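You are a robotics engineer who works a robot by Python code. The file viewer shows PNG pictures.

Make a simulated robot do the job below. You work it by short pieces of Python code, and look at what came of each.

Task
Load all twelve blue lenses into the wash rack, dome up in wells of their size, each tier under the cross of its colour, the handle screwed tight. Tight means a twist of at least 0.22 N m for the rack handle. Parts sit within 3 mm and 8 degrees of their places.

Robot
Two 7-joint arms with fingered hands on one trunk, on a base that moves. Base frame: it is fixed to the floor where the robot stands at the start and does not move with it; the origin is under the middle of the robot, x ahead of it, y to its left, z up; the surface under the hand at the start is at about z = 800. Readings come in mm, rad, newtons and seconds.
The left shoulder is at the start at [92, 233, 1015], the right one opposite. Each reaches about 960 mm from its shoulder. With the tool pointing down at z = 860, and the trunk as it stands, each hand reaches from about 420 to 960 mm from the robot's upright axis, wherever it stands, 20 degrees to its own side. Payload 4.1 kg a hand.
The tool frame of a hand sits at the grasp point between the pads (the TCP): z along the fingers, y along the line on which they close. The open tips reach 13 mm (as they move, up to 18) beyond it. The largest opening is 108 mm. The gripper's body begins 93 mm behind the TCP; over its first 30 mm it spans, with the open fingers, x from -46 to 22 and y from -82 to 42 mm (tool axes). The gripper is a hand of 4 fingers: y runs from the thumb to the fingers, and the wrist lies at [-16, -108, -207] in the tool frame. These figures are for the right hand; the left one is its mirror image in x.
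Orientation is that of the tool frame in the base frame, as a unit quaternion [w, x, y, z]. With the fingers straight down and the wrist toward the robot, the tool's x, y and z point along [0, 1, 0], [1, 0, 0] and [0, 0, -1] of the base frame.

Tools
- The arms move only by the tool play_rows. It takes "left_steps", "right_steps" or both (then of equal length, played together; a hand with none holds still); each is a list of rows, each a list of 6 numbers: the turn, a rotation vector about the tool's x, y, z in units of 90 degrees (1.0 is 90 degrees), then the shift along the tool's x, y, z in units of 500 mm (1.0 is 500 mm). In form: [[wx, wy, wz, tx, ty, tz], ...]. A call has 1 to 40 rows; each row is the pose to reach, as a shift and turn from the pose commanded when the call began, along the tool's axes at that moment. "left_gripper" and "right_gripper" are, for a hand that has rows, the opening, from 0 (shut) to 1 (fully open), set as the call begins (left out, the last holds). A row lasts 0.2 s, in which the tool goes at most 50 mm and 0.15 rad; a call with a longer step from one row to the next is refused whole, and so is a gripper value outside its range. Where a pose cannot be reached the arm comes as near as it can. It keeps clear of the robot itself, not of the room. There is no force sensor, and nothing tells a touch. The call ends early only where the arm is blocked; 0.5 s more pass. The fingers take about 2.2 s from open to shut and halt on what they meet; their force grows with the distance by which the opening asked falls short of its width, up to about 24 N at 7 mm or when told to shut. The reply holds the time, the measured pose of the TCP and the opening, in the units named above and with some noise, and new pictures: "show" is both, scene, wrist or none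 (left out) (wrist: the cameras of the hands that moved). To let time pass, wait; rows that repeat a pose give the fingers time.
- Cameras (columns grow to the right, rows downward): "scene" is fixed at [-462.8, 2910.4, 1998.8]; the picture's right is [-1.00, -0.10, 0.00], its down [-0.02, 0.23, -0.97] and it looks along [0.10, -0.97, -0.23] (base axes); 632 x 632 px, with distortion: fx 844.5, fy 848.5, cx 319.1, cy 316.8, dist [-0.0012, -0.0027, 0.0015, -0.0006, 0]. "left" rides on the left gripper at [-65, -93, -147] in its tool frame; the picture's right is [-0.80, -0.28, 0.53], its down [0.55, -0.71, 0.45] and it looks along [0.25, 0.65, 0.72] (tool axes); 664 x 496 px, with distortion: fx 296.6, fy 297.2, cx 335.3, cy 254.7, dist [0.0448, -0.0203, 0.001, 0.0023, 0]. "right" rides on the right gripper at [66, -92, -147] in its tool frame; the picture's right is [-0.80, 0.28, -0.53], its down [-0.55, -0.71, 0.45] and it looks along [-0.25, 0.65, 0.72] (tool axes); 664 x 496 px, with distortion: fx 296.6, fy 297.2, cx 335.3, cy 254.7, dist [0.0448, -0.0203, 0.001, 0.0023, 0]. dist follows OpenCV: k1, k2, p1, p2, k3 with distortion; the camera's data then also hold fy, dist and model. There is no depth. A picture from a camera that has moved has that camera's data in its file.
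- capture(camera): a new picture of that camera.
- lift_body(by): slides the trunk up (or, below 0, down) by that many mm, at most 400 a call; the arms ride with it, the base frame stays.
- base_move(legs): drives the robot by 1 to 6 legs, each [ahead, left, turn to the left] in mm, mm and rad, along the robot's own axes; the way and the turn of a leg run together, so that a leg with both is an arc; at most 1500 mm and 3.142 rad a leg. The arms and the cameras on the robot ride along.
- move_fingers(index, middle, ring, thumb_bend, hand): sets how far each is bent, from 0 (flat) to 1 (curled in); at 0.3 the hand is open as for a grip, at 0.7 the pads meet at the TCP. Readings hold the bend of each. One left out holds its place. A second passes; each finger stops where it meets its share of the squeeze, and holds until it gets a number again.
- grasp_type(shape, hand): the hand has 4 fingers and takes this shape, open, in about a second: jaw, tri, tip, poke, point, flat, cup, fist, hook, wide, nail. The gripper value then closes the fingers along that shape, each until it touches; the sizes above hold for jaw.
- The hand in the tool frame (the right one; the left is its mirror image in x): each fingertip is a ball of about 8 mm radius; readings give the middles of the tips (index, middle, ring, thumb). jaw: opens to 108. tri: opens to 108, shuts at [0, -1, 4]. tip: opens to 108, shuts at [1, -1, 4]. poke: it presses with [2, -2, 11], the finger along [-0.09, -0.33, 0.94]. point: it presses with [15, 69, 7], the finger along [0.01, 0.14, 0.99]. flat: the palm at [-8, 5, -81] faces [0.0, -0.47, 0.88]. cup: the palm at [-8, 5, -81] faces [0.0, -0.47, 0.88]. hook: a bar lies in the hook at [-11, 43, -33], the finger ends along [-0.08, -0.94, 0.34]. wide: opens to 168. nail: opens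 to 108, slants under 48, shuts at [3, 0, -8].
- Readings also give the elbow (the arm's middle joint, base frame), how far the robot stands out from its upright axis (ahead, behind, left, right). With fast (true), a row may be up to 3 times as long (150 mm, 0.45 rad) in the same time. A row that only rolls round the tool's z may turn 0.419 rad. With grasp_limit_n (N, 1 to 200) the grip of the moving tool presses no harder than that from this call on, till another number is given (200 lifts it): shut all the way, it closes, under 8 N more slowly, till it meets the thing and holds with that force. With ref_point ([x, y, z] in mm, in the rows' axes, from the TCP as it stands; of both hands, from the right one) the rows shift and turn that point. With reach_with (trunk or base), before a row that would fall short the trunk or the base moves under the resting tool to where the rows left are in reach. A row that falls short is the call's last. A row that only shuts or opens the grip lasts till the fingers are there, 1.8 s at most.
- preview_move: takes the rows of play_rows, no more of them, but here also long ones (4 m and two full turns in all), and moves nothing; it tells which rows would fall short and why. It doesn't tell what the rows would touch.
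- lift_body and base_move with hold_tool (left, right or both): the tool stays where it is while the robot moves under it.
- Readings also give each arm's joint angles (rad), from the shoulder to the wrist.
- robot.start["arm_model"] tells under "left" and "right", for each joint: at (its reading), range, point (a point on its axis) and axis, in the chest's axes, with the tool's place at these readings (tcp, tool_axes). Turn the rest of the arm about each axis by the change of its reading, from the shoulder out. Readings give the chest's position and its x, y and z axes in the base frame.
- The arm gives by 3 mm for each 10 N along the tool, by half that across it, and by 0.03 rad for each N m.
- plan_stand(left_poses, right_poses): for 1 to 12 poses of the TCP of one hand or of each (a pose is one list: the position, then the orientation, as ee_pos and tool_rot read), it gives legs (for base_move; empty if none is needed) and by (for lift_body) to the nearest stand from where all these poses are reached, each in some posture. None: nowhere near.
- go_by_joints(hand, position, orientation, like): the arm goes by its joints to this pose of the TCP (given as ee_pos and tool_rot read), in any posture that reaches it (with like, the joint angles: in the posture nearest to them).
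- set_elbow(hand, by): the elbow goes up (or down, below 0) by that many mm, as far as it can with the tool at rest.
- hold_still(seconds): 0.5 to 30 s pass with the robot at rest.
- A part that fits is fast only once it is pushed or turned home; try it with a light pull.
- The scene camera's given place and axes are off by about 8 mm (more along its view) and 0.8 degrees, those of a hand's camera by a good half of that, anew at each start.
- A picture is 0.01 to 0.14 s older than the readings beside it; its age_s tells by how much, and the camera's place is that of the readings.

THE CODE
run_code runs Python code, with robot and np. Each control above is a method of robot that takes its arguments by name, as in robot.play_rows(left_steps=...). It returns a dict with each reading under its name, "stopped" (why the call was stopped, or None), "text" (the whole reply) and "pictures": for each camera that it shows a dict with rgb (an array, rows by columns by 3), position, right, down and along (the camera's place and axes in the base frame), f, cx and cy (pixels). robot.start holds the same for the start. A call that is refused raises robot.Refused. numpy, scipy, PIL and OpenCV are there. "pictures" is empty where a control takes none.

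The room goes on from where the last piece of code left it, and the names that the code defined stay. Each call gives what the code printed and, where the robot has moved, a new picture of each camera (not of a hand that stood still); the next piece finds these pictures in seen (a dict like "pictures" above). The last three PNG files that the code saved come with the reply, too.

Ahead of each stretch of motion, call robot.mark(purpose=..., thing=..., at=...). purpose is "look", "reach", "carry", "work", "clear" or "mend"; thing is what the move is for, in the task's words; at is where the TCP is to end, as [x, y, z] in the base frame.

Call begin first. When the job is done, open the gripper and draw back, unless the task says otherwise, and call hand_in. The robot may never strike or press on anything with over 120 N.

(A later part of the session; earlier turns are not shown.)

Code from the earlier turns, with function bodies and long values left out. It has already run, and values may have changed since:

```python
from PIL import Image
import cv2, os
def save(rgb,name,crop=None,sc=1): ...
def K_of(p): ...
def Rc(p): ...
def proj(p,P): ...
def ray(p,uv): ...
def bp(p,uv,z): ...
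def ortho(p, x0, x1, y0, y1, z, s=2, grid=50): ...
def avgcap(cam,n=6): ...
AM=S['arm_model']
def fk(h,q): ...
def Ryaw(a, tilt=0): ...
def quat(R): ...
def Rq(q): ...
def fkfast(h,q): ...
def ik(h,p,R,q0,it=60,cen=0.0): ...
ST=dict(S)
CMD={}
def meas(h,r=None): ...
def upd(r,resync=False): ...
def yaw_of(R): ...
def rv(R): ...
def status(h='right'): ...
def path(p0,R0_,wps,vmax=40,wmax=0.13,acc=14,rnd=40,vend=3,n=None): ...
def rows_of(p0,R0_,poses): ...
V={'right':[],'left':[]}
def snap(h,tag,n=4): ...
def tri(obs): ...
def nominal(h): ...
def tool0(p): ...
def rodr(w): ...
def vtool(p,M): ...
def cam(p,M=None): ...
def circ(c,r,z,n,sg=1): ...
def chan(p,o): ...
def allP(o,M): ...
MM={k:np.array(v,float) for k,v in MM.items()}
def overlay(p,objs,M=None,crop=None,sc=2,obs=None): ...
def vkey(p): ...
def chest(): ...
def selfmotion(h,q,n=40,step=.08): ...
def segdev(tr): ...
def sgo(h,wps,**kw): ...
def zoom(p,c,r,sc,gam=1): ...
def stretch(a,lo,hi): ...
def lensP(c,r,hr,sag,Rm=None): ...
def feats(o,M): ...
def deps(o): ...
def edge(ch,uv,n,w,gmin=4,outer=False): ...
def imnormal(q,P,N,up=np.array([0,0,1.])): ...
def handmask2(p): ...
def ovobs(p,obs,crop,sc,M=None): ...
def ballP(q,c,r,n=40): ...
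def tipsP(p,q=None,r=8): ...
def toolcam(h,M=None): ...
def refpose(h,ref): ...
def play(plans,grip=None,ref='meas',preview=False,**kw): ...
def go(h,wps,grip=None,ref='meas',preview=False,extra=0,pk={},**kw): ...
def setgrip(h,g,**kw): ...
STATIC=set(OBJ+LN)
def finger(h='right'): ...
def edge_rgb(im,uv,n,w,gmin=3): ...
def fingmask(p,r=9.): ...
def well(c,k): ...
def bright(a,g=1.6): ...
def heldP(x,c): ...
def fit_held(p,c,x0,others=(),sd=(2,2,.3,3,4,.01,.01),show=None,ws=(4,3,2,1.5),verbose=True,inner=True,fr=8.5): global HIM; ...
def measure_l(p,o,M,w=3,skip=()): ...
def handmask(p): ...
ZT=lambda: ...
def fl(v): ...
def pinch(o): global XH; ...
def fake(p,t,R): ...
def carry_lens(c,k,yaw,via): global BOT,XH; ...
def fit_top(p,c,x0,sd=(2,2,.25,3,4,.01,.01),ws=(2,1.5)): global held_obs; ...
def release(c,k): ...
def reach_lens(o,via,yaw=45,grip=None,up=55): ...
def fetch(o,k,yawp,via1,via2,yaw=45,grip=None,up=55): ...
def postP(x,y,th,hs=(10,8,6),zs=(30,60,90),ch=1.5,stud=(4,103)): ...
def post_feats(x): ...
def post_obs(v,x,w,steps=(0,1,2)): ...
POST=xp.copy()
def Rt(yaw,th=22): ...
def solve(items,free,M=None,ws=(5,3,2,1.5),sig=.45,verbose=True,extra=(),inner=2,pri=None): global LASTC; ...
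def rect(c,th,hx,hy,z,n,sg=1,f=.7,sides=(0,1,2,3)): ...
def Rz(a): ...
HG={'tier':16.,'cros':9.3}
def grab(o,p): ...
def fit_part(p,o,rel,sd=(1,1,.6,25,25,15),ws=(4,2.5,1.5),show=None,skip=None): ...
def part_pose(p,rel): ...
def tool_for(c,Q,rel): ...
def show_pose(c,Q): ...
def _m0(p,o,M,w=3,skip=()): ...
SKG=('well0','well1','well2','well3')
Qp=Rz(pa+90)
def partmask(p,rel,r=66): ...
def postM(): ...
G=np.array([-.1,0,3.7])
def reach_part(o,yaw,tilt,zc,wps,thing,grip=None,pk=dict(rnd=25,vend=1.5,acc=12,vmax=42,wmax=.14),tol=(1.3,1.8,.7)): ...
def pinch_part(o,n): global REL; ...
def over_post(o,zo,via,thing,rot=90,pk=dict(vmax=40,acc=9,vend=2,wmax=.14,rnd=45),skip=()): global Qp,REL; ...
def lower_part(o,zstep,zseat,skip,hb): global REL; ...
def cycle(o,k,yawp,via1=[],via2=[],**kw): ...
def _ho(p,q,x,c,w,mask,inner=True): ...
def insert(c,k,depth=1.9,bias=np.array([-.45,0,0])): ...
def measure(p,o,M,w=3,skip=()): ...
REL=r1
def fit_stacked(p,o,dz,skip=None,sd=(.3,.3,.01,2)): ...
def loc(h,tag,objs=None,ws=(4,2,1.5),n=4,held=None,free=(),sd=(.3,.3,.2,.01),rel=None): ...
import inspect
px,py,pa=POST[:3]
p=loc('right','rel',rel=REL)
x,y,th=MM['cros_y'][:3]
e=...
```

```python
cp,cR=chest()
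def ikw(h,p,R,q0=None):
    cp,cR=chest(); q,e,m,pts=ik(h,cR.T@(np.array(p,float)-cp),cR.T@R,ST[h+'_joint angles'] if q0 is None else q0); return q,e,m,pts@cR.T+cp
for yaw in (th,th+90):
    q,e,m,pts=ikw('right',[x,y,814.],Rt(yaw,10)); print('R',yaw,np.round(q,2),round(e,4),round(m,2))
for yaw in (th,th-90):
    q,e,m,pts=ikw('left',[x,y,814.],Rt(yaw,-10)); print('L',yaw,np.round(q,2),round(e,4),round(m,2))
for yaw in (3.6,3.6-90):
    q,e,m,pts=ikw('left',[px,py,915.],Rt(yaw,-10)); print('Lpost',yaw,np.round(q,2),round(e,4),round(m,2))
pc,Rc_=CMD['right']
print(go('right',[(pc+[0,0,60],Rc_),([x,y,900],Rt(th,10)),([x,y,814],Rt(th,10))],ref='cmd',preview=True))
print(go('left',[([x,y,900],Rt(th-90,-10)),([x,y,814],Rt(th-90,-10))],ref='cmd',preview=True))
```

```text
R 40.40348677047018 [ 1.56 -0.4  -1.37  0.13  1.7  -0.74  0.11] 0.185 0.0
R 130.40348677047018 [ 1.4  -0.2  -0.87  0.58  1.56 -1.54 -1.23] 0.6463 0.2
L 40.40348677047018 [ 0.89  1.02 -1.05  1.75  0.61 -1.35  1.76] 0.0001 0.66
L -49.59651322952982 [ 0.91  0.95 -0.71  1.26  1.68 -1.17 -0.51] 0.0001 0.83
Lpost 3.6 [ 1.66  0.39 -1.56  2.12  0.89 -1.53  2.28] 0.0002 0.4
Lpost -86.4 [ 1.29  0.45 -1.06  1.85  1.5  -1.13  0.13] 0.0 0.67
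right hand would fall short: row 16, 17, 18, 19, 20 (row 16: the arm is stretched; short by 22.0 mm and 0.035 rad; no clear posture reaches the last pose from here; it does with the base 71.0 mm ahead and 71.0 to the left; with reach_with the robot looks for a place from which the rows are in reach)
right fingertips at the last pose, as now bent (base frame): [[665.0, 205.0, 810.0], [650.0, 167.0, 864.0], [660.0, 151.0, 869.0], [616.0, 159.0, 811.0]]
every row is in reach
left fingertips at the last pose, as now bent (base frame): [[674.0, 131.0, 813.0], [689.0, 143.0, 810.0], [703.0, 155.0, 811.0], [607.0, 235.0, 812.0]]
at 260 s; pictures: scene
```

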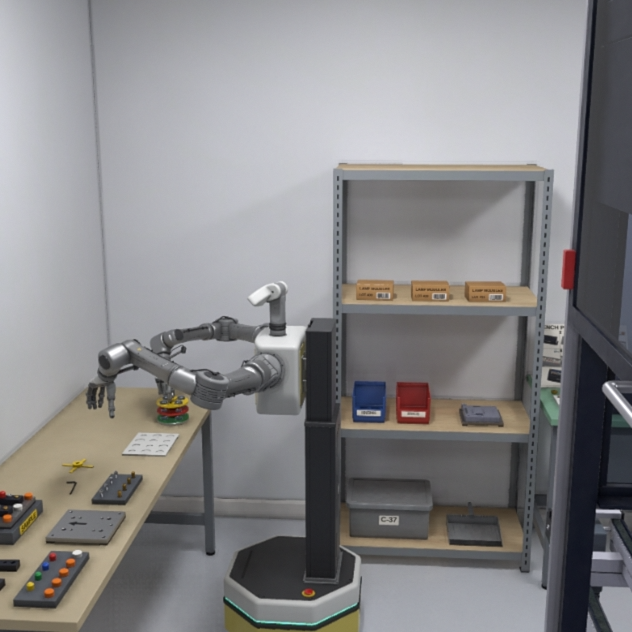

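```python
print(MM['X'],HG)
H0=np.array([462,-410,815.])
c=[]
for q in V['right']:
    k=cam(q); uv=proj(k,H0[None])[0]; d=np.linalg.norm(k['position']-H0); front=(H0-k['position'])@k['along']>0
    if front and 30<uv[0]<634 and 30<uv[1]<466 and d<420 and not handmask(q)[int(uv[1]),int(uv[0])]: c.append((d,q,uv))
c.sort(key=lambda a:a[0]); print([(round(d),q['tag'],np.round(uv)) for d,q,uv in c])
ims=[]
for d,q,uv in c[:12]:
    u,v=int(uv[0]),int(uv[1]); im=np.pad(q['rgb'],((40,40),(40,40),(0,0)))[v:v+80,u:u+80]
    im=cv2.resize(np.clip(255*(im/255.)**.5,0,255).astype(np.uint8),(360,360),interpolation=cv2.INTER_CUBIC); cv2.putText(im,q['tag'],(5,20),0,.6,(255,0,0),1); ims.append(im)
while len(ims)%4: ims.append(ims[0]*0)
save(np.vstack([np.hstack(ims[i:i+4]) for i in range(0,len(ims),4)]),'a.png')
for yaw in (20,30,40,50,60):
    q,e,m,pts=ikw('right',[462,-410,824.],Ryaw(yaw)); print('handle',yaw,np.round(q,2),round(e,4),round(m,2),np.round(pts[3]))
q0=ST['right_joint angles']
for yaw in range(90,241,15):
    q0,e,m,pts=ikw('right',[px,py,935.],Ryaw(yaw),q0); print('post',yaw,np.round(q0,2),round(e,4),round(m,2),np.round(pts[3]))
q0=ST['right_joint angles']
for yaw in range(75,-31,-15):
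    q0,e,m,pts=ikw('right',[px,py,935.],Ryaw(yaw),q0); print('post',yaw,np.round(q0,2),round(e,4),round(m,2),np.round(pts[3]))
```

```text
[ 2.35555427 11.39815032 57.44823538  4.49919556 17.10335992] {'tier': 16.0, 'cros': 9.3}
[(265, 'in_105', array([332., 152.])), (265, 'rel_106', array([332., 152.])), (271, 'near_104', array([330., 155.])), (332, 'way3', array([250., 353.])), (356, 'way1', array([240., 356.]))]
handle 20 [ 0.74  1.3  -1.07  2.31  0.67 -1.    1.03] 0.0002 0.2 [ 158. -732. 1064.]
handle 30 [ 0.75  1.33 -1.07  2.29  0.79 -0.88  0.81] 0.0001 0.23 [ 155. -735. 1076.]
handle 40 [ 0.79  1.35 -1.09  2.26  0.96 -0.78  0.55] 0.0008 0.26 [ 156. -737. 1088.]
handle 50 [ 0.82  1.35 -1.08  2.22  1.18 -0.74  0.25] 0.0001 0.3 [ 160. -736. 1095.]
handle 60 [ 0.83  1.34 -1.04  2.16  1.41 -0.76 -0.07] 0.0001 0.35 [ 166. -733. 1094.]
post 90 [ 1.1   1.19 -0.92  2.21  1.83 -1.07 -0.39] 0.0001 0.31 [ 238. -689. 1122.]
post 105 [ 1.11  1.12 -0.88  2.1   1.98 -1.23 -0.69] 0.0 0.41 [ 256. -673. 1111.]
post 120 [ 1.14  1.05 -0.87  2.01  2.09 -1.39 -0.94] 0.0004 0.51 [ 276. -653. 1106.]
post 135 [ 1.25  1.01 -0.98  1.92  2.19 -1.49 -1.19] 0.0001 0.52 [ 295. -634. 1126.]
post 150 [ 1.38  0.98 -1.13  1.85  2.28 -1.56 -1.45] 0.0002 0.44 [ 312. -611. 1157.]
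post 165 [ 1.5   0.93 -1.29  1.81  2.33 -1.63 -1.7 ] 0.0002 0.38 [ 327. -585. 1188.]
post 180 [ 1.62  0.88 -1.44  1.79  2.35 -1.67 -1.95] 0.0002 0.33 [ 337. -558. 1218.]
post 195 [ 1.71  0.83 -1.55  1.8   2.33 -1.71 -2.17] 0.0003 0.3 [ 343. -532. 1242.]
post 210 [ 1.78  0.79 -1.63  1.84  2.28 -1.73 -2.38] 0.0003 0.27 [ 346. -512. 1260.]
post 225 [ 1.82  0.77 -1.67  1.9   2.19 -1.75 -2.56] 0.0004 0.26 [ 346. -499. 1272.]
post 240 [ 1.85  0.75 -1.7   1.99  2.09 -1.76 -2.73] 0.0005 0.25 [ 345. -492. 1280.]
post 75 [ 1.11  1.25 -0.98  2.31  1.61 -0.96 -0.03] 0.0001 0.2 [ 224. -700. 1132.]
post 60 [ 1.01  1.23 -0.91  2.39  1.34 -1.03  0.35] 0.0003 0.12 [ 217. -704. 1107.]
post 45 [ 0.99  1.21 -0.94  2.46  1.1  -1.12  0.72] 0.0008 0.05 [ 219. -702. 1098.]
post 30 [ 0.99  1.16 -0.96  2.51  0.93 -1.29  1.04] 0.0008 0.0 [ 230. -692. 1086.]
post 15 [ 1.22  1.19 -1.26  2.51  0.82 -1.35  1.45] 0.0578 0.0 [ 248. -681. 1140.]
post 0 [ 1.46  1.16 -1.53  2.51  0.81 -1.43  1.83] 0.083 0.0 [ 271. -655. 1194.]
post -15 [ 1.63  1.09 -1.68  2.51  0.91 -1.53  2.15] 0.0648 0.0 [ 292. -621. 1231.]
post -30 [ 1.76  1.   -1.76  2.51  1.07 -1.6   2.44] 0.0054 0.0 [ 309. -584. 1262.]
at 260 s; pictures: a.png
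```

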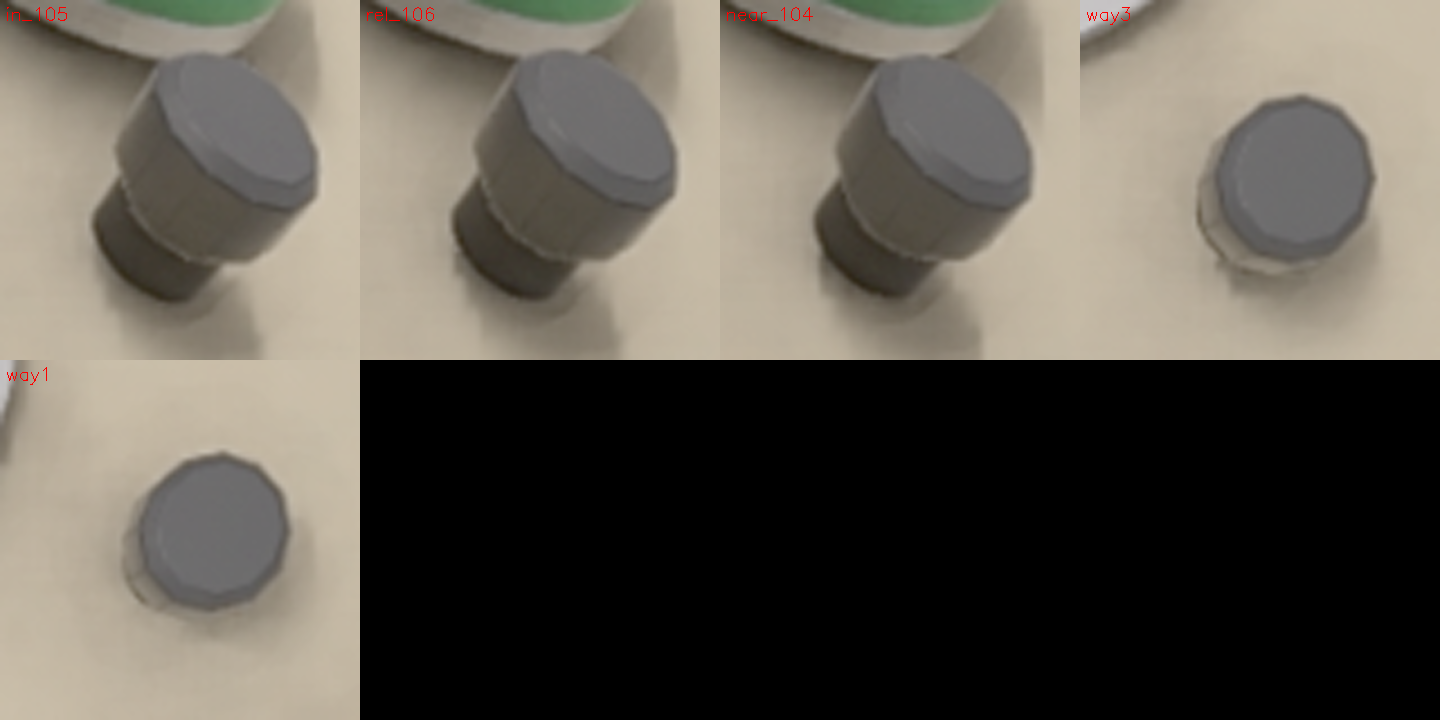

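```python
from scipy.optimize import least_squares
from scipy.spatial import ConvexHull
from matplotlib.path import Path as MPath
```

```text
Traceback (most recent call last):
  File "code93", line 3, in <module>
    from matplotlib.path import Path as MPath
ModuleNotFoundError: No module named 'matplotlib'
at 260 s; pictures: none, as the robot has not moved
```

```python
from scipy.optimize import least_squares
from scipy.spatial import ConvexHull
def knobV(S):
    Rh,zt,zb,ch,cb,rn=S; a=np.arange(12)*np.pi/6; U=np.c_[np.cos(a),np.sin(a)]
    head=np.vstack([np.c_[U*r,np.full(12,z)] for r,z in ((Rh-ch,zt),(Rh,zt-ch),(Rh,zb+cb),(Rh-cb,zb))])
    neck=np.vstack([circ((0,0),rn,z,48)[0] for z in (0,zb)]); return head,neck
def hulls(q,c,Q,S): return [ConvexHull(proj(q,P@Q.T+c)) for P in knobV(S)]
def sdist(H,x): return (x@H.equations[:,:2].T+H.equations[:,2]).max(1)
def knob_obs(p,q,c,Q,S,w,mask=None,gmin=5,step=1.5):
    Hs=hulls(q,c,Q,S); im=p['rgb'].astype(np.float32); ch=-255*(im.mean(2)/255)**.8; out=[]
    for j,H in enumerate(Hs):
        Pv=H.points[H.vertices]; Pv=np.vstack([Pv,Pv[:1]]); s=np.r_[0,np.cumsum(np.linalg.norm(np.diff(Pv,axis=0),axis=1))]
        for si in np.arange(.3,s[-1],step):
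            i=np.searchsorted(s,si)-1; d=(Pv[i+1]-Pv[i])/(s[i+1]-s[i]); u=Pv[i]+d*(si-s[i]); n=np.array([d[1],-d[0]])
            if sdist(Hs[1-j],u[None])[0]<2: continue
            if not(6<u[0]<657 and 6<u[1]<489) or (mask is not None and mask[int(u[1]+.5),int(u[0]+.5)]): continue
            e=edge(ch,u,n,w,gmin)
            if e is not None: out.append((j,*e))
    return np.array(out).reshape(-1,3)
def knob_res(q,c,Q,S,ob):
    Hs=hulls(q,c,Q,S); r=np.zeros(len(ob))
    for j in (0,1):
        m=ob[:,0]==j
        if m.any(): r[m]=sdist(Hs[j],ob[m,1:])
    return r
def knob_draw(p,q,c,Q,S,ob=None,half=40,sc=5,gam=.55):
    u0=proj(q,(c+Q@[0,0,S[1]*.6])[None])[0]; crop=(int(u0[0])-half,int(u0[1])-half,int(u0[0])+half,int(u0[1])+half)
    im=np.array(Image.fromarray((255*(p['rgb']/255.)**gam).astype(np.uint8)).crop(crop).resize((2*half*sc,2*half*sc),Image.BICUBIC)); f=lambda u:tuple(int(round(v)) for v in (u+.5-crop[:2])*sc-.5)
    head,neck=knobV(S)
    for u in proj(q,np.vstack([head,neck[:48]])@Q.T+c): cv2.circle(im,f(u),1,(0,255,255),-1)
    if ob is not None:
        for u in ob[:,1:]: cv2.circle(im,f(u),1,(255,0,255),-1)
    return im
vs=[a[1] for a in c]; qs=[cam(v) for v in vs]
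best=None
for ph in (0,10,20):
    xk=np.array([462,-410,ph,17.5,34,14,2,1.5,11.])
    for w in (6,4,2.5,1.5,1.5):
        obs=[knob_obs(v,q,np.array([xk[0],xk[1],800.2]),Rz(xk[2]),xk[3:],w) for v,q in zip(vs,qs)]
        f=lambda x:np.r_[np.concatenate([knob_res(q,np.array([x[0],x[1],800.2]),Rz(x[2]),x[3:],o) for q,o in zip(qs,obs)]),(x[6]-2)*.3,(x[7]-1.5)*.3]
        s=least_squares(f,xk,loss='soft_l1',f_scale=.4,diff_step=None); xk=s.x
    print(np.round(xk,2),'rms %.2f'%s.fun.std(),len(s.fun))
    if best is None or s.fun.std()<best[0]: best=(s.fun.std(),xk,obs)
_,xk,obs=best; KS=xk[3:].copy(); KP=xk[:3].copy()
save(np.hstack([knob_draw(vs[i],qs[i],np.array([xk[0],xk[1],800.2]),Rz(xk[2]),KS,obs[i],sc=6) for i in (0,3,4)]),'a.png')
```

```text
[ 463.66 -411.7     3.62   17.32   34.37   15.21    2.35    1.51   12.78] rms 0.35 395
[ 463.67 -411.68    6.46   17.33   34.35   15.33    2.37    1.5    12.77] rms 0.35 395
[ 463.66 -411.69    4.18   17.32   34.33   15.15    2.3     1.5    12.77] rms 0.34 394
at 260 s; pictures: a.png
```

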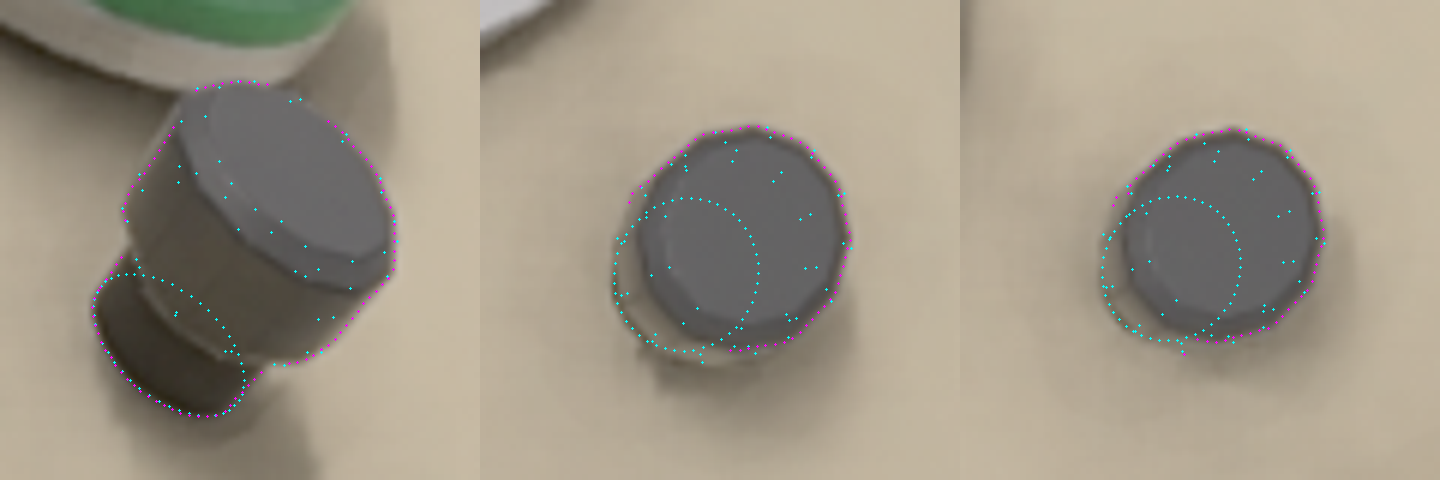

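```python
HH='left'; GL=G*[-1,1,1]
def pinch_partL(o,n):
    global REL
    setgrip('left',0,grasp_limit_n=n); finger('left')
    p=loc('left','pinch',free=[o],sd=(1,1,1)); t,R=vtool(p,MM); print('tips z',[round(float((t+R@c)[2]),1) for c in p['tips'][[0,3]]])
    REL=fit_part(p,o,grab(o,p),show='a.png'); STATIC.discard(o); return p
def both(wl,wr,pkl={},pkr={},grip=None,ref='cmd',lead=0,**kw):
    L=[refpose('left',ref)]*max(0,-lead)+path(*refpose('left',ref),wl,**pkl); R_=[refpose('right',ref)]*max(0,lead)+path(*refpose('right',ref),wr,**pkr)
    t=play({'left':L,'right':R_},None,ref,True)
    if not t.startswith('every row'): print('NOT PLAYED',t); raise RuntimeError('reach')
    return play({'left':L,'right':R_},grip,ref,**kw)
x,y,th=MM['cros_y'][:3]; yawL=th-90; RgL=Rt(yawL,-8); tgL=np.array([x,y,810.2])-RgL@GL
pc,Rc_=CMD['right']; WAIT=np.array([470,-505,925.])
wr=[(pc+[0,0,62],Rc_),(WAIT+[0,25,35],Rt(70,2)),(WAIT,Ryaw(55))]
wl=[(tgL+[0,0,110],RgL),(tgL+[0,0,32],RgL)]
print(play({'left':path(*CMD['left'],wl),'right':path(*CMD['right'],wr)},None,'cmd',True))
robot.mark(purpose='reach',thing='yellow cross',at=fl(tgL))
upd(robot.grasp_type(shape='tip',hand='left')); finger('left')
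both(wl,wr,dict(rnd=60,vend=2,acc=12,vmax=42),dict(rnd=35,vend=2,acc=12,vmax=42),grip={'left':.44})
status('left'); status('right'); finger('left'); print(ST['left_elbow'],ST['right_elbow'])
p=loc('left','hover',free=['cros_y'],sd=(1.5,1.5,1),ws=(6,4,2,1.5))
save(np.hstack([overlay(p,tipsP(p),crop=(230,220,410,420),sc=4),ovobs(p,p['obs'],(230,220,410,420),4)]),'a.png')
```

```text
every row is in reach
left fingertips at the last pose, as now bent (base frame): [[674.0, 132.0, 845.0], [689.0, 143.0, 842.0], [703.0, 155.0, 844.0], [607.0, 235.0, 844.0]]
right fingertips at the last pose, as now bent (base frame): [[488.0, -479.0, 921.0], [475.0, -513.0, 977.0], [488.0, -526.0, 985.0], [452.0, -535.0, 922.0]]
tips [[-0.6, 59.6, 4.4], [9.5, -3.8, -46.1], [27.2, -7.5, -57.4], [7.8, -61.6, 2.1]] w 104.1 bend [0.31, 0.9, 0.94, 0.31]
left t 264.6 pos [639.8 185.  847.7] yaw -49.6 z-axis [-0.107 -0.09  -0.99 ] meas-cmd [-2.2  1.4  1.8] [-0.     0.001 -0.001] grip 48.7 q [ 0.93  1.01 -0.7   1.36  1.68 -1.18 -0.44]
right t 264.6 pos [ 469.2 -505.8  926.8] yaw 55.1 z-axis [-0.004 -0.005 -1.   ] meas-cmd [-0.8 -0.8  1.8] [-0.005  0.004  0.002] grip 48.9 q [ 0.93  1.59 -0.91  2.11  1.82 -0.86 -0.28]
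tips [[0.2, 31.4, 4.1], [9.1, -4.2, -50.2], [26.8, -6.8, -60.0], [3.4, -31.9, 2.9]] w 48.7 bend [0.52, 0.93, 0.95, 0.52]
[262.3, 350.3, 1039.6] [109.2, -755.8, 1175.2]
hover vis [639.73 184.14 848.14] yaw -49.67 z [-0.1059 -0.0906] d [-0.1 -0.4  0.1 -0.2  0.2  0.1] +- [0.22 0.27 0.26] n 84 vis-cmd [-2.22  0.52  2.26] [-0.37 -0.67 -0.1 ]
at 265 s; pictures: scene, right, left, a.png
```

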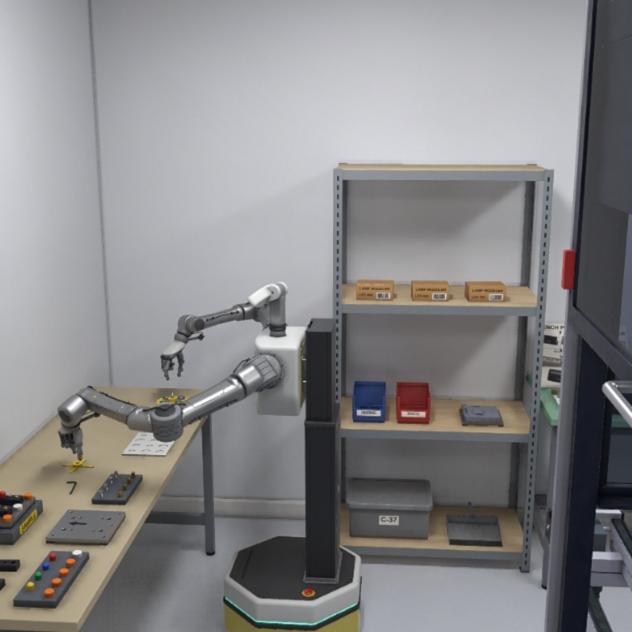

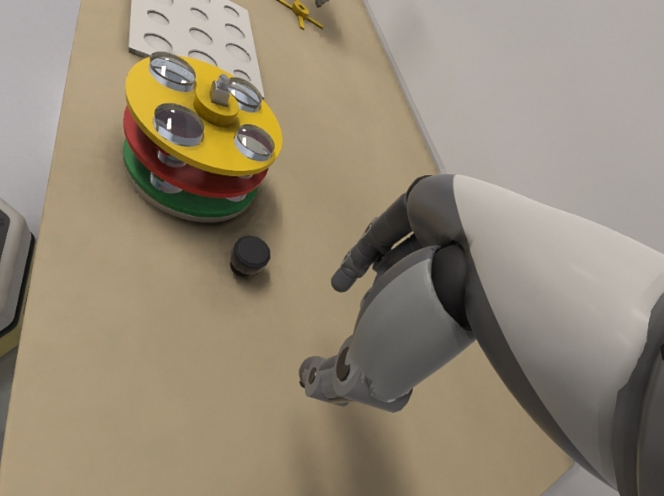

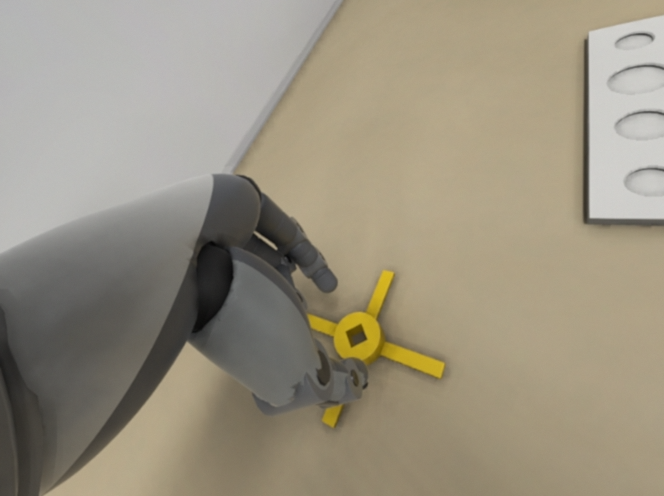

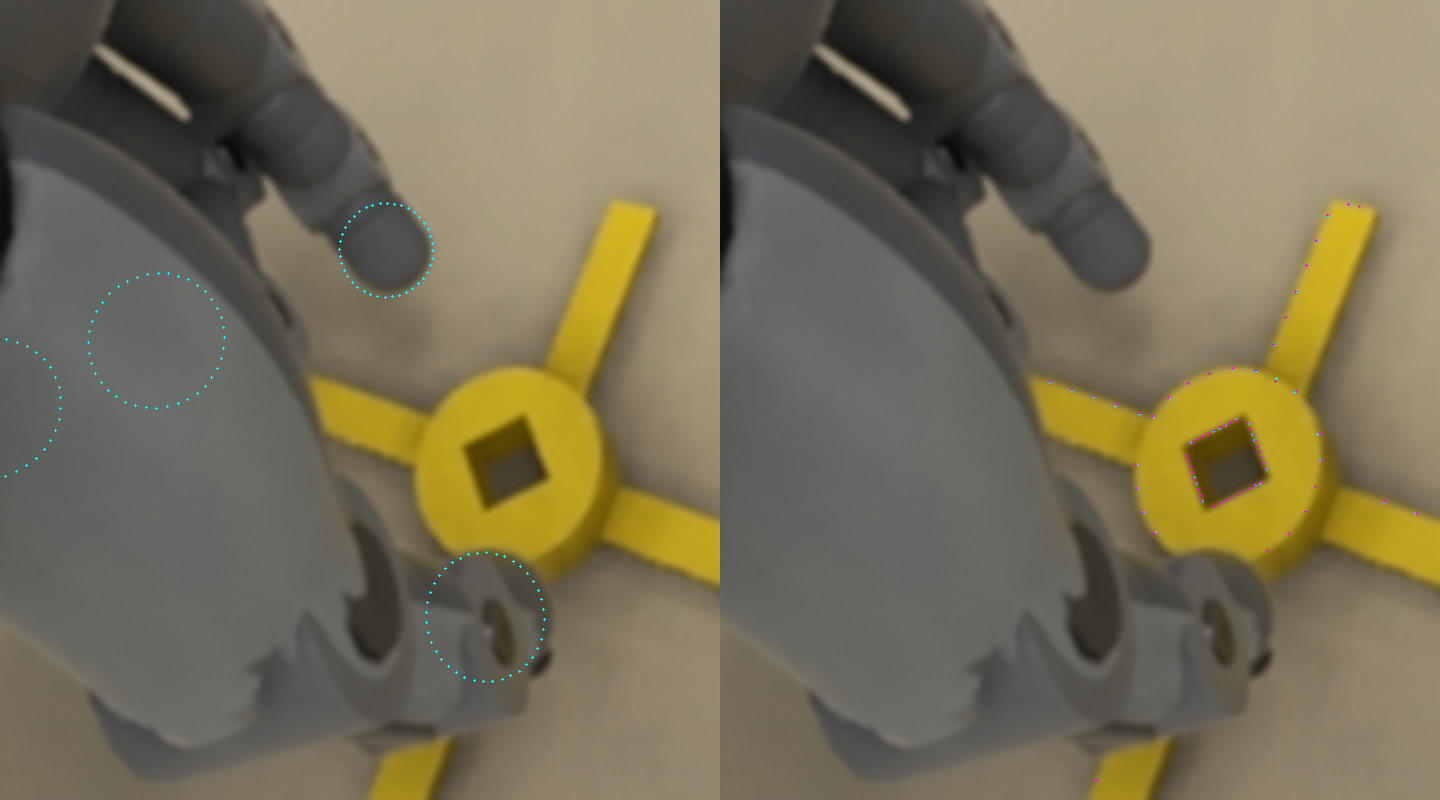

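```python
x,y,th=MM['cros_y'][:3]; t,R=vtool(p,MM); cL=np.array([x,y,810.2]); 
sgo('left',[(cL-R@GL+[0,0,10],R),(cL-R@GL,R)],ref='vis',pk=dict(vmax=14,acc=8,vend=1.5,rnd=4))
p=loc('left','pregrip',free=['cros_y'],sd=(.5,.5,.4)); t,R=vtool(p,MM); e=Ryaw(yawL).T@(np.array([*MM['cros_y'][:2],810.2])-(t+R@GL)); print('err',np.round(e,2))
if abs(e[0])<1.3 and abs(e[1])<1.8 and abs(e[2])<1.2:
    MASKR=20; p=pinch_partL('cros_y',10); show_pose(*part_pose(p,REL))
```

```text
pregrip vis [643.57 183.24 814.68] yaw -49.68 z [-0.1073 -0.0906] d [-0.  -0.7 -0.6 -0.1  0.2  0.4] +- [0.14 0.28 0.23] n 86 vis-cmd [-0.22  0.79  3.07] [0.33 0.33 0.02]
err [-1.23 -1.11  0.81]
tips [[-1.1, 23.1, 4.3], [9.2, -4.2, -53.6], [27.3, -6.9, -60.9], [1.0, -23.8, 3.6]] w 33.4 bend [0.59, 0.94, 0.96, 0.57]
pinch vis [643.89 183.8  815.13] yaw -49.68 z [-0.1069 -0.0903] d [ 0.1 -0.4 -0.5 -0.2  0.1  0.4] +- [0.15 0.33 0.26] n 82 vis-cmd [0.1  1.35 3.52] [ 0.27 -0.08  0.08]
tips z [811.0, 811.4]
part in hand: shift [ 0.16 -0.23 -0.43] turn deg [ 0.01  0.45 -0.11] +- [0.09 0.17 0.29] [0.29 0.4  0.15] n 67 rms 0.20
part at [641.62 183.01 811.12] angle 40.52 tilt [-0.35 -0.28]
at 267 s; pictures: scene, left, a.png
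```

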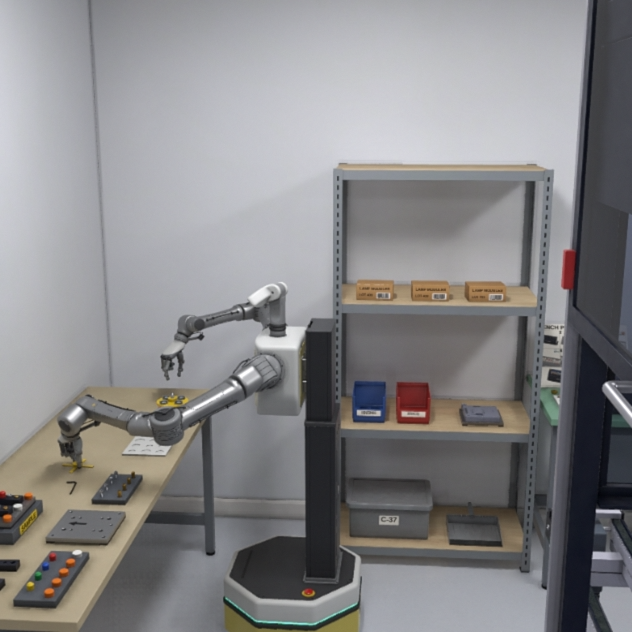

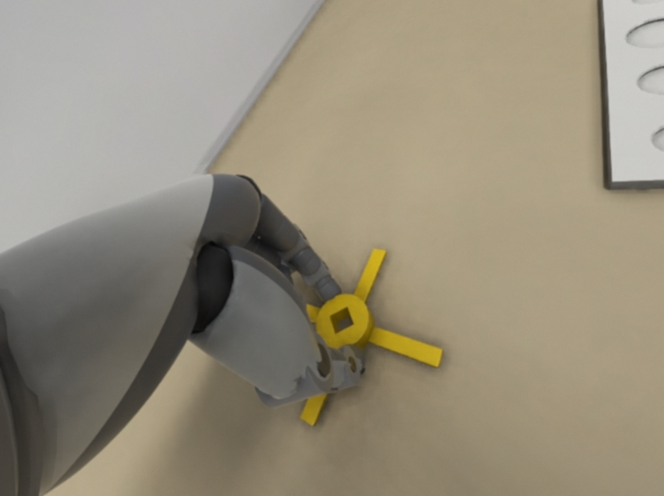

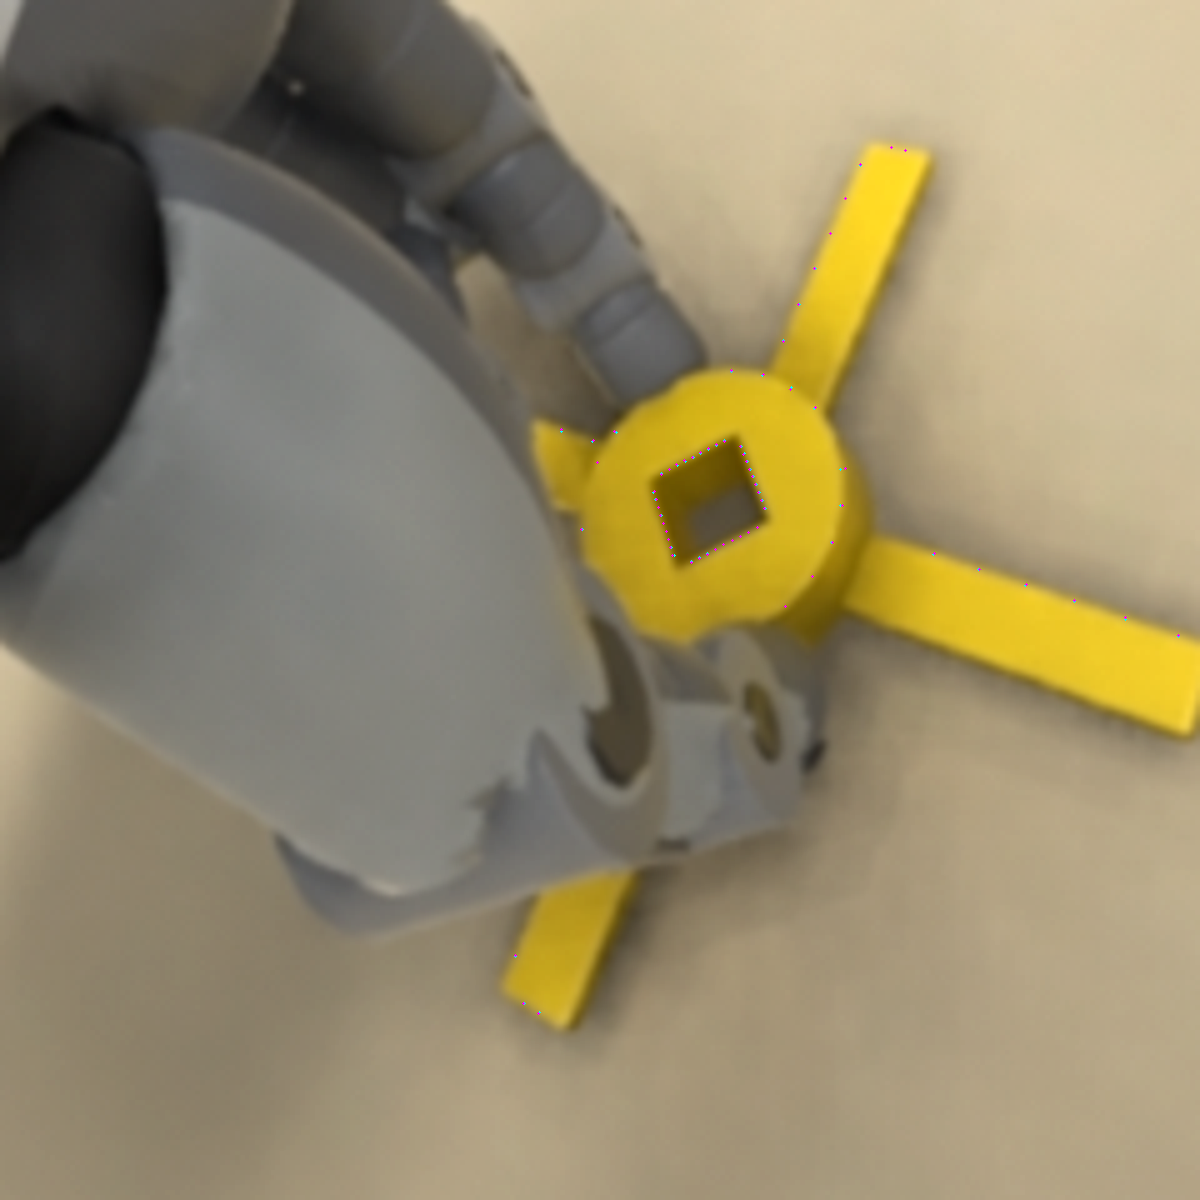

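```python
for f in (over_post,lower_part):
    src=inspect.getsource(f).replace("'right'","'left'").replace("'right_","'left_").replace('finger()',"finger('left')").replace('def '+f.__name__,'def '+f.__name__+'L'); exec(src)
pr=loc('right','wait',objs=['tray']); print([(o[1],len(o[2])) for o in pr['obs']]); fit_stacked(pr,'tier_y',78.,sd=(.5,.5,.01,1))
MM['tier_y']=np.array([px,py,pa,78.1])
pc,Rc_=CMD['left']
p=over_postL('cros_y',937,[(np.array([560,10,975.]),Rz(-14)@Rc_)],'yellow cross onto the yellow tier',rot=0,pk=dict(vmax=42,acc=10,vend=2,wmax=.14,rnd=60))
```

```text
wait vis [ 469.79 -506.1   926.92] yaw 55.03 z [-0.0026 -0.0047] d [ 0.1  0.   0.1  0.5 -0.1  0.2] +- [0.16 0.23 0.25] n 61 vis-cmd [-0.21 -1.1   1.92]
[('tray', 26), ('tier_y', 35)]
tier_y [ 423.26 -303.03    3.63   78.1 ] +- [0.1  0.26 0.01 0.22] (35, np.float64(0.12349844597467013))
tips [[0.0, 20.9, 4.5], [9.4, -3.1, -63.0], [28.0, -3.4, -70.4], [1.3, -22.9, 3.1]] w 31.4 bend [0.59, 1.0, 1.0, 0.58]
elbow [373.7, 132.4, 1054.9] [ 1.28  0.44 -0.97  1.88  1.48 -1.22  0.15]
overpost vis [ 425.03 -302.81  941.28] yaw -86.39 z [-0.1465 -0.0103] d [-0.4  0.4  0.1  0.1  0.1 -0. ] +- [0.13 0.15 0.27] n 18 vis-cmd [-0.1   0.58  0.28]
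part in hand: shift [ 0.49  0.02 -0.3 ] turn deg [0.66 0.47 0.64] +- [0.11 0.2  0.34] [0.37 0.48 0.16] n 51 rms 0.21
part at [ 422.26 -302.15  937.55] angle 3.18 tilt [-0.57  0.71]
at 273 s; pictures: scene, left, a.png
```

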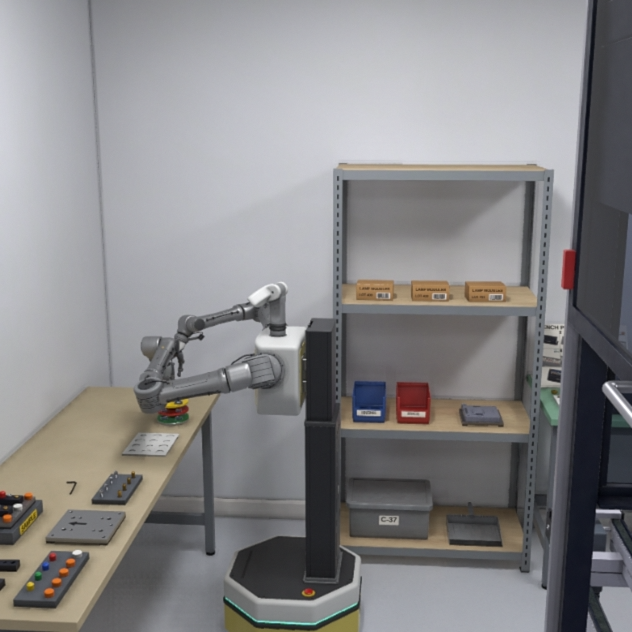

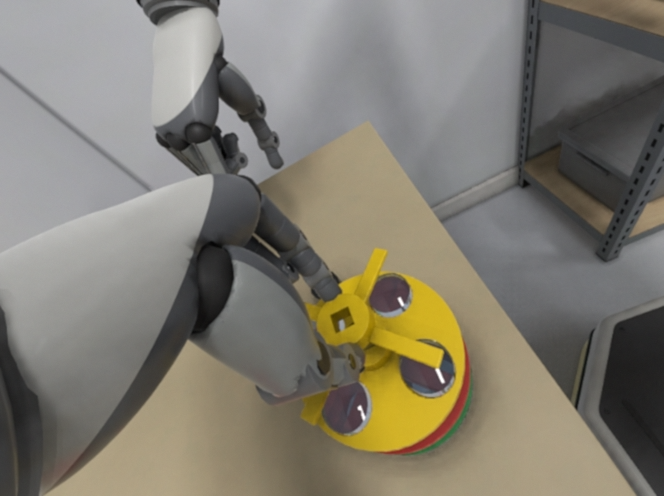

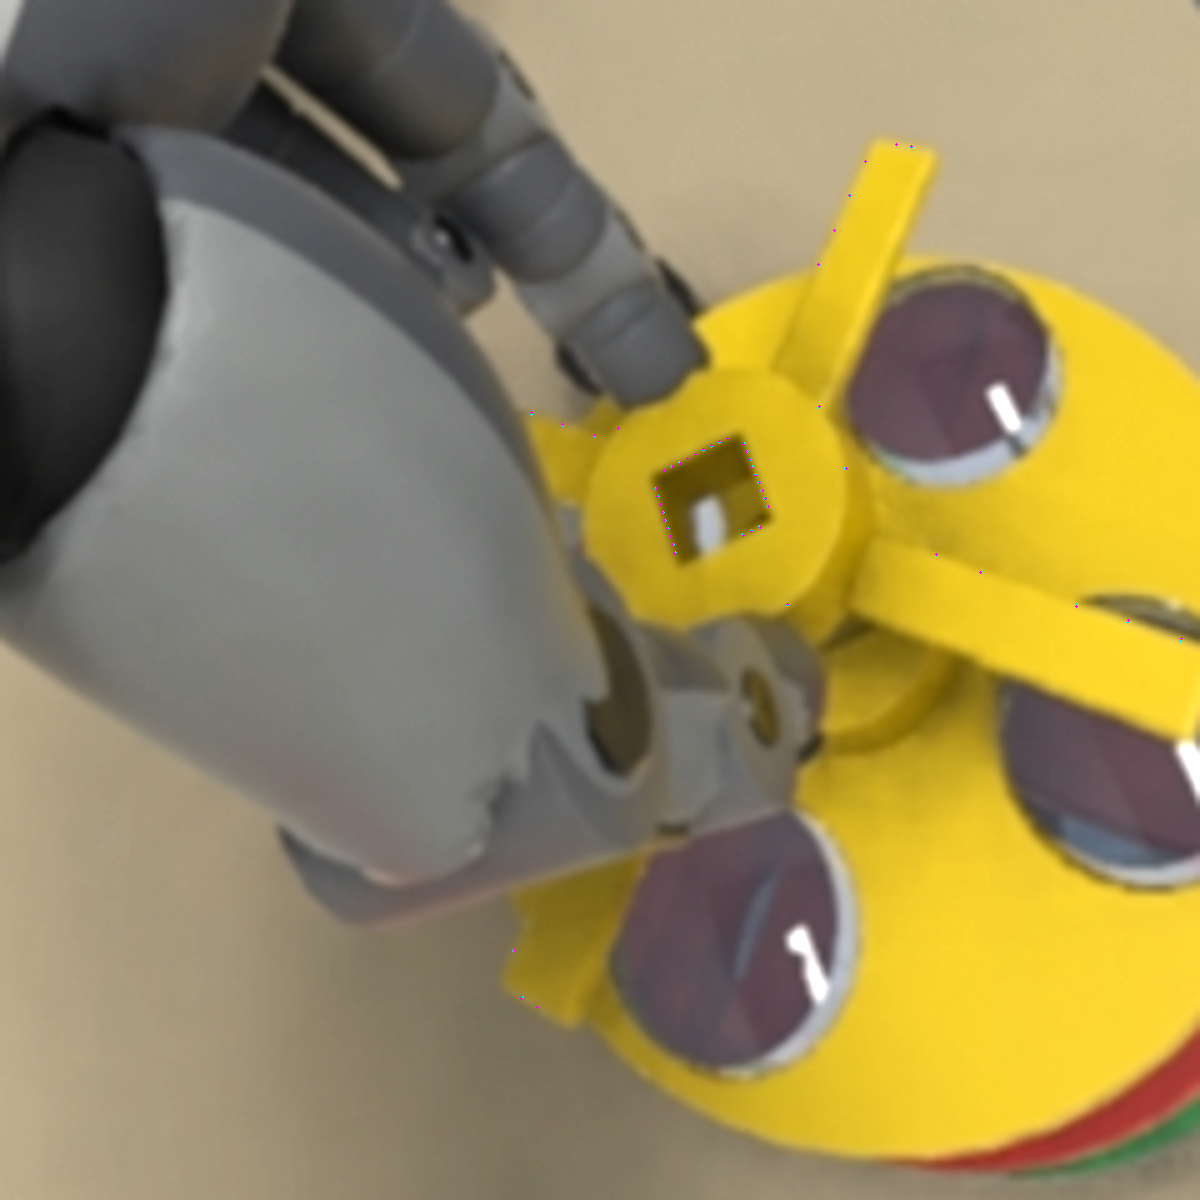

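```python
pl=p; cX,QX=part_pose(pl,REL)
pr2=snap('right','watch_%d'%len(V['right']),4); MM[vkey(pr2)]=MM[vkey(pr)].copy(); pr2['tool0']=tool0(pr)
M={k:v.copy() for k,v in MM.items() if not k.startswith('v_')}; M['cros_y']=np.zeros(3); M['z0']=np.array([-HG['cros']]); XP=allP('cros_y',M)@QX.T+cX
a=bright(overlay(pr2,[XP],crop=(130,0,310,130),sc=8),1.2)
b=bright(overlay(pr,[postM()] if not isinstance(postM(),(list,tuple)) else postM(),crop=(190,60,250,110),sc=12),1.3)
save(a,'a.png'); save(b,'b.png')
```

```text
at 273 s; pictures: a.png, b.png
```

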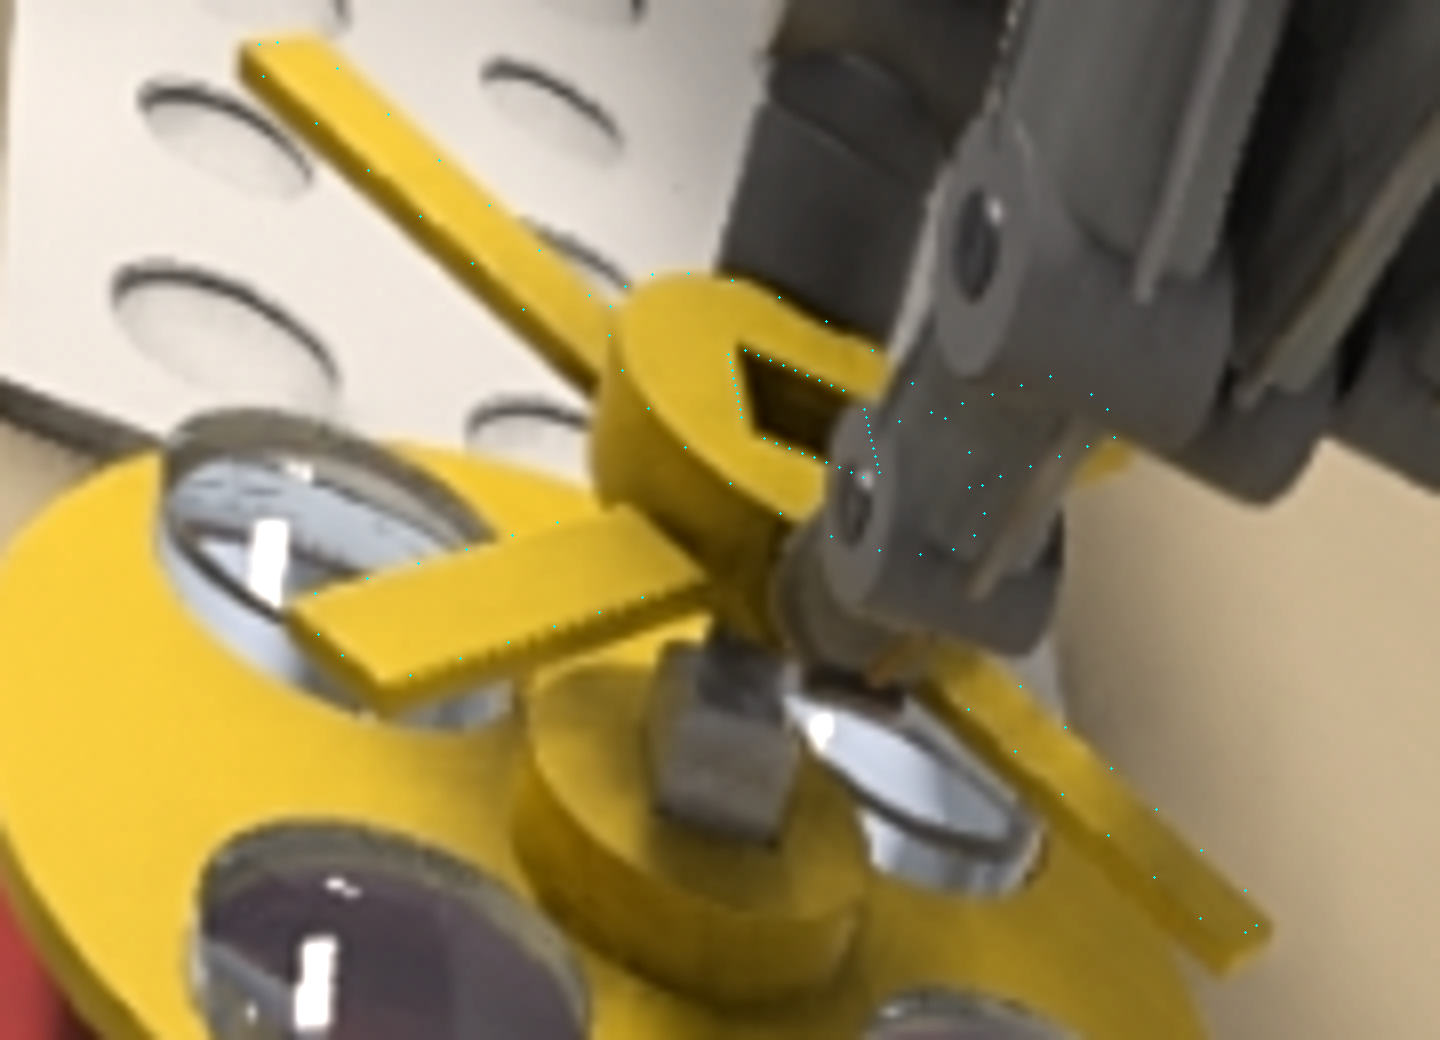

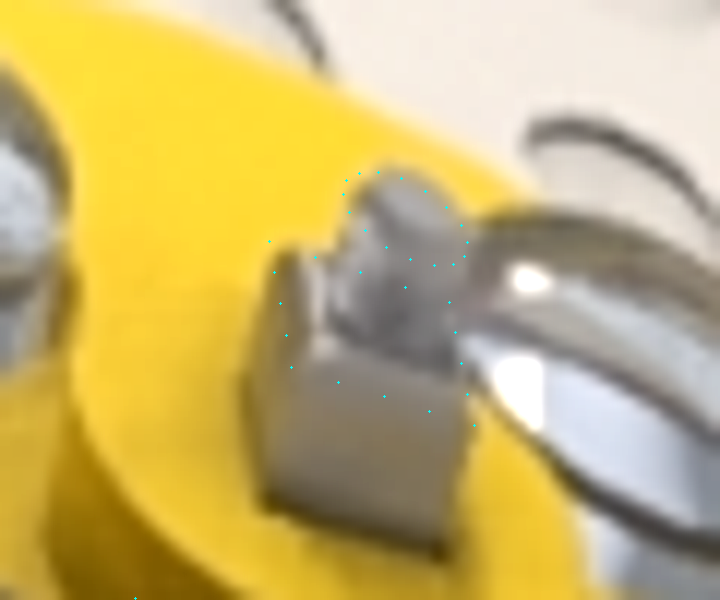

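```python
POST=np.array(POST,float); POST[:2]=[422.95,-302.8]; px,py,pa=POST[:3]
robot.mark(purpose='carry',thing='yellow cross onto the yellow tier',at=fl(tool_for(np.array([px,py,898.4+10.5]),Qp,REL)[0]))
e=lower_partL('cros_y',910.7,898.4,(),10.5); print(e)
pr2=snap('right','watch_%d'%len(V['right']),4); save(bright(pr2['rgb'],1.2),'b.png',crop=(120,10,300,230),sc=5)
```

```text
offset [-48.1  205.23   0.  ] 39.08
Traceback (most recent call last):
  File "code100", line 3, in <module>
    e=lower_partL('cros_y',910.7,898.4,(),10.5); print(e)
RuntimeError: off
at 273 s; pictures: none, as the robot has not moved
```

```python
src=inspect.getsource(lower_part).replace("'right'","'left'").replace("'right_","'left_").replace('finger()',"finger('left')").replace('VR[-1]',"V['left'][-1]").replace('def lower_part','def lower_partL'); exec(src)
assert 'right' not in src and V['left'][-1] is pl
show_pose(*part_pose(pl,REL))
e=lower_partL('cros_y',910.7,898.4,(),10.5); print(e)
pr2=snap('right','watch_%d'%len(V['right']),4); save(bright(pr2['rgb'],1.2),'b.png',crop=(120,10,300,230),sc=5)
```

```text
part at [ 422.26 -302.15  937.55] angle 3.18 tilt [-0.57  0.71]
onpost vis [ 425.53 -303.94  929.23] yaw -86.11 z [-0.1577  0.005 ] d [-0.3 -0.1  0.3 -0.   0.   0. ] +- [0.12 0.13 0.24] n 19 vis-cmd [-0.31  0.1   1.62]
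part in hand: shift [0.3  0.25 0.18] turn deg [-0.29  0.03  0.39] +- [0.14 0.2  0.3 ] [0.37 0.52 0.17] n 23 rms 0.46
part at [ 422.44 -303.47  925.36] angle 3.07 tilt [ 0.07 -0.51]
offset [0.51 0.67 0.  ] 0.56
tips [[-0.8, 21.6, 4.2], [9.4, -3.1, -63.0], [28.0, -3.4, -70.4], [0.8, -23.8, 2.5]] w 30.4 bend [0.59, 1.0, 1.0, 0.59]
seat vis [ 425.82 -303.08  912.88] yaw -85.64 z [-0.1589  0.0049] d [-0.5  0.3  0.6  0.   0.1 -0. ] +- [0.11 0.12 0.21] n 21 vis-cmd [-0.55  0.3   2.23]
part in hand: shift [ 0.06 -0.02  0.5 ] turn deg [0.04 0.31 0.12] +- [0.16 0.33 0.56] [0.43 0.54 0.19] n 21 rms 0.52
part at [ 422.68 -302.6   908.5 ] angle 3.42 tilt [-0.17 -0.56]
underside 898.0 want 898.4
-0.39991972273855936
at 276 s; pictures: scene, left, a.png, b.png
```

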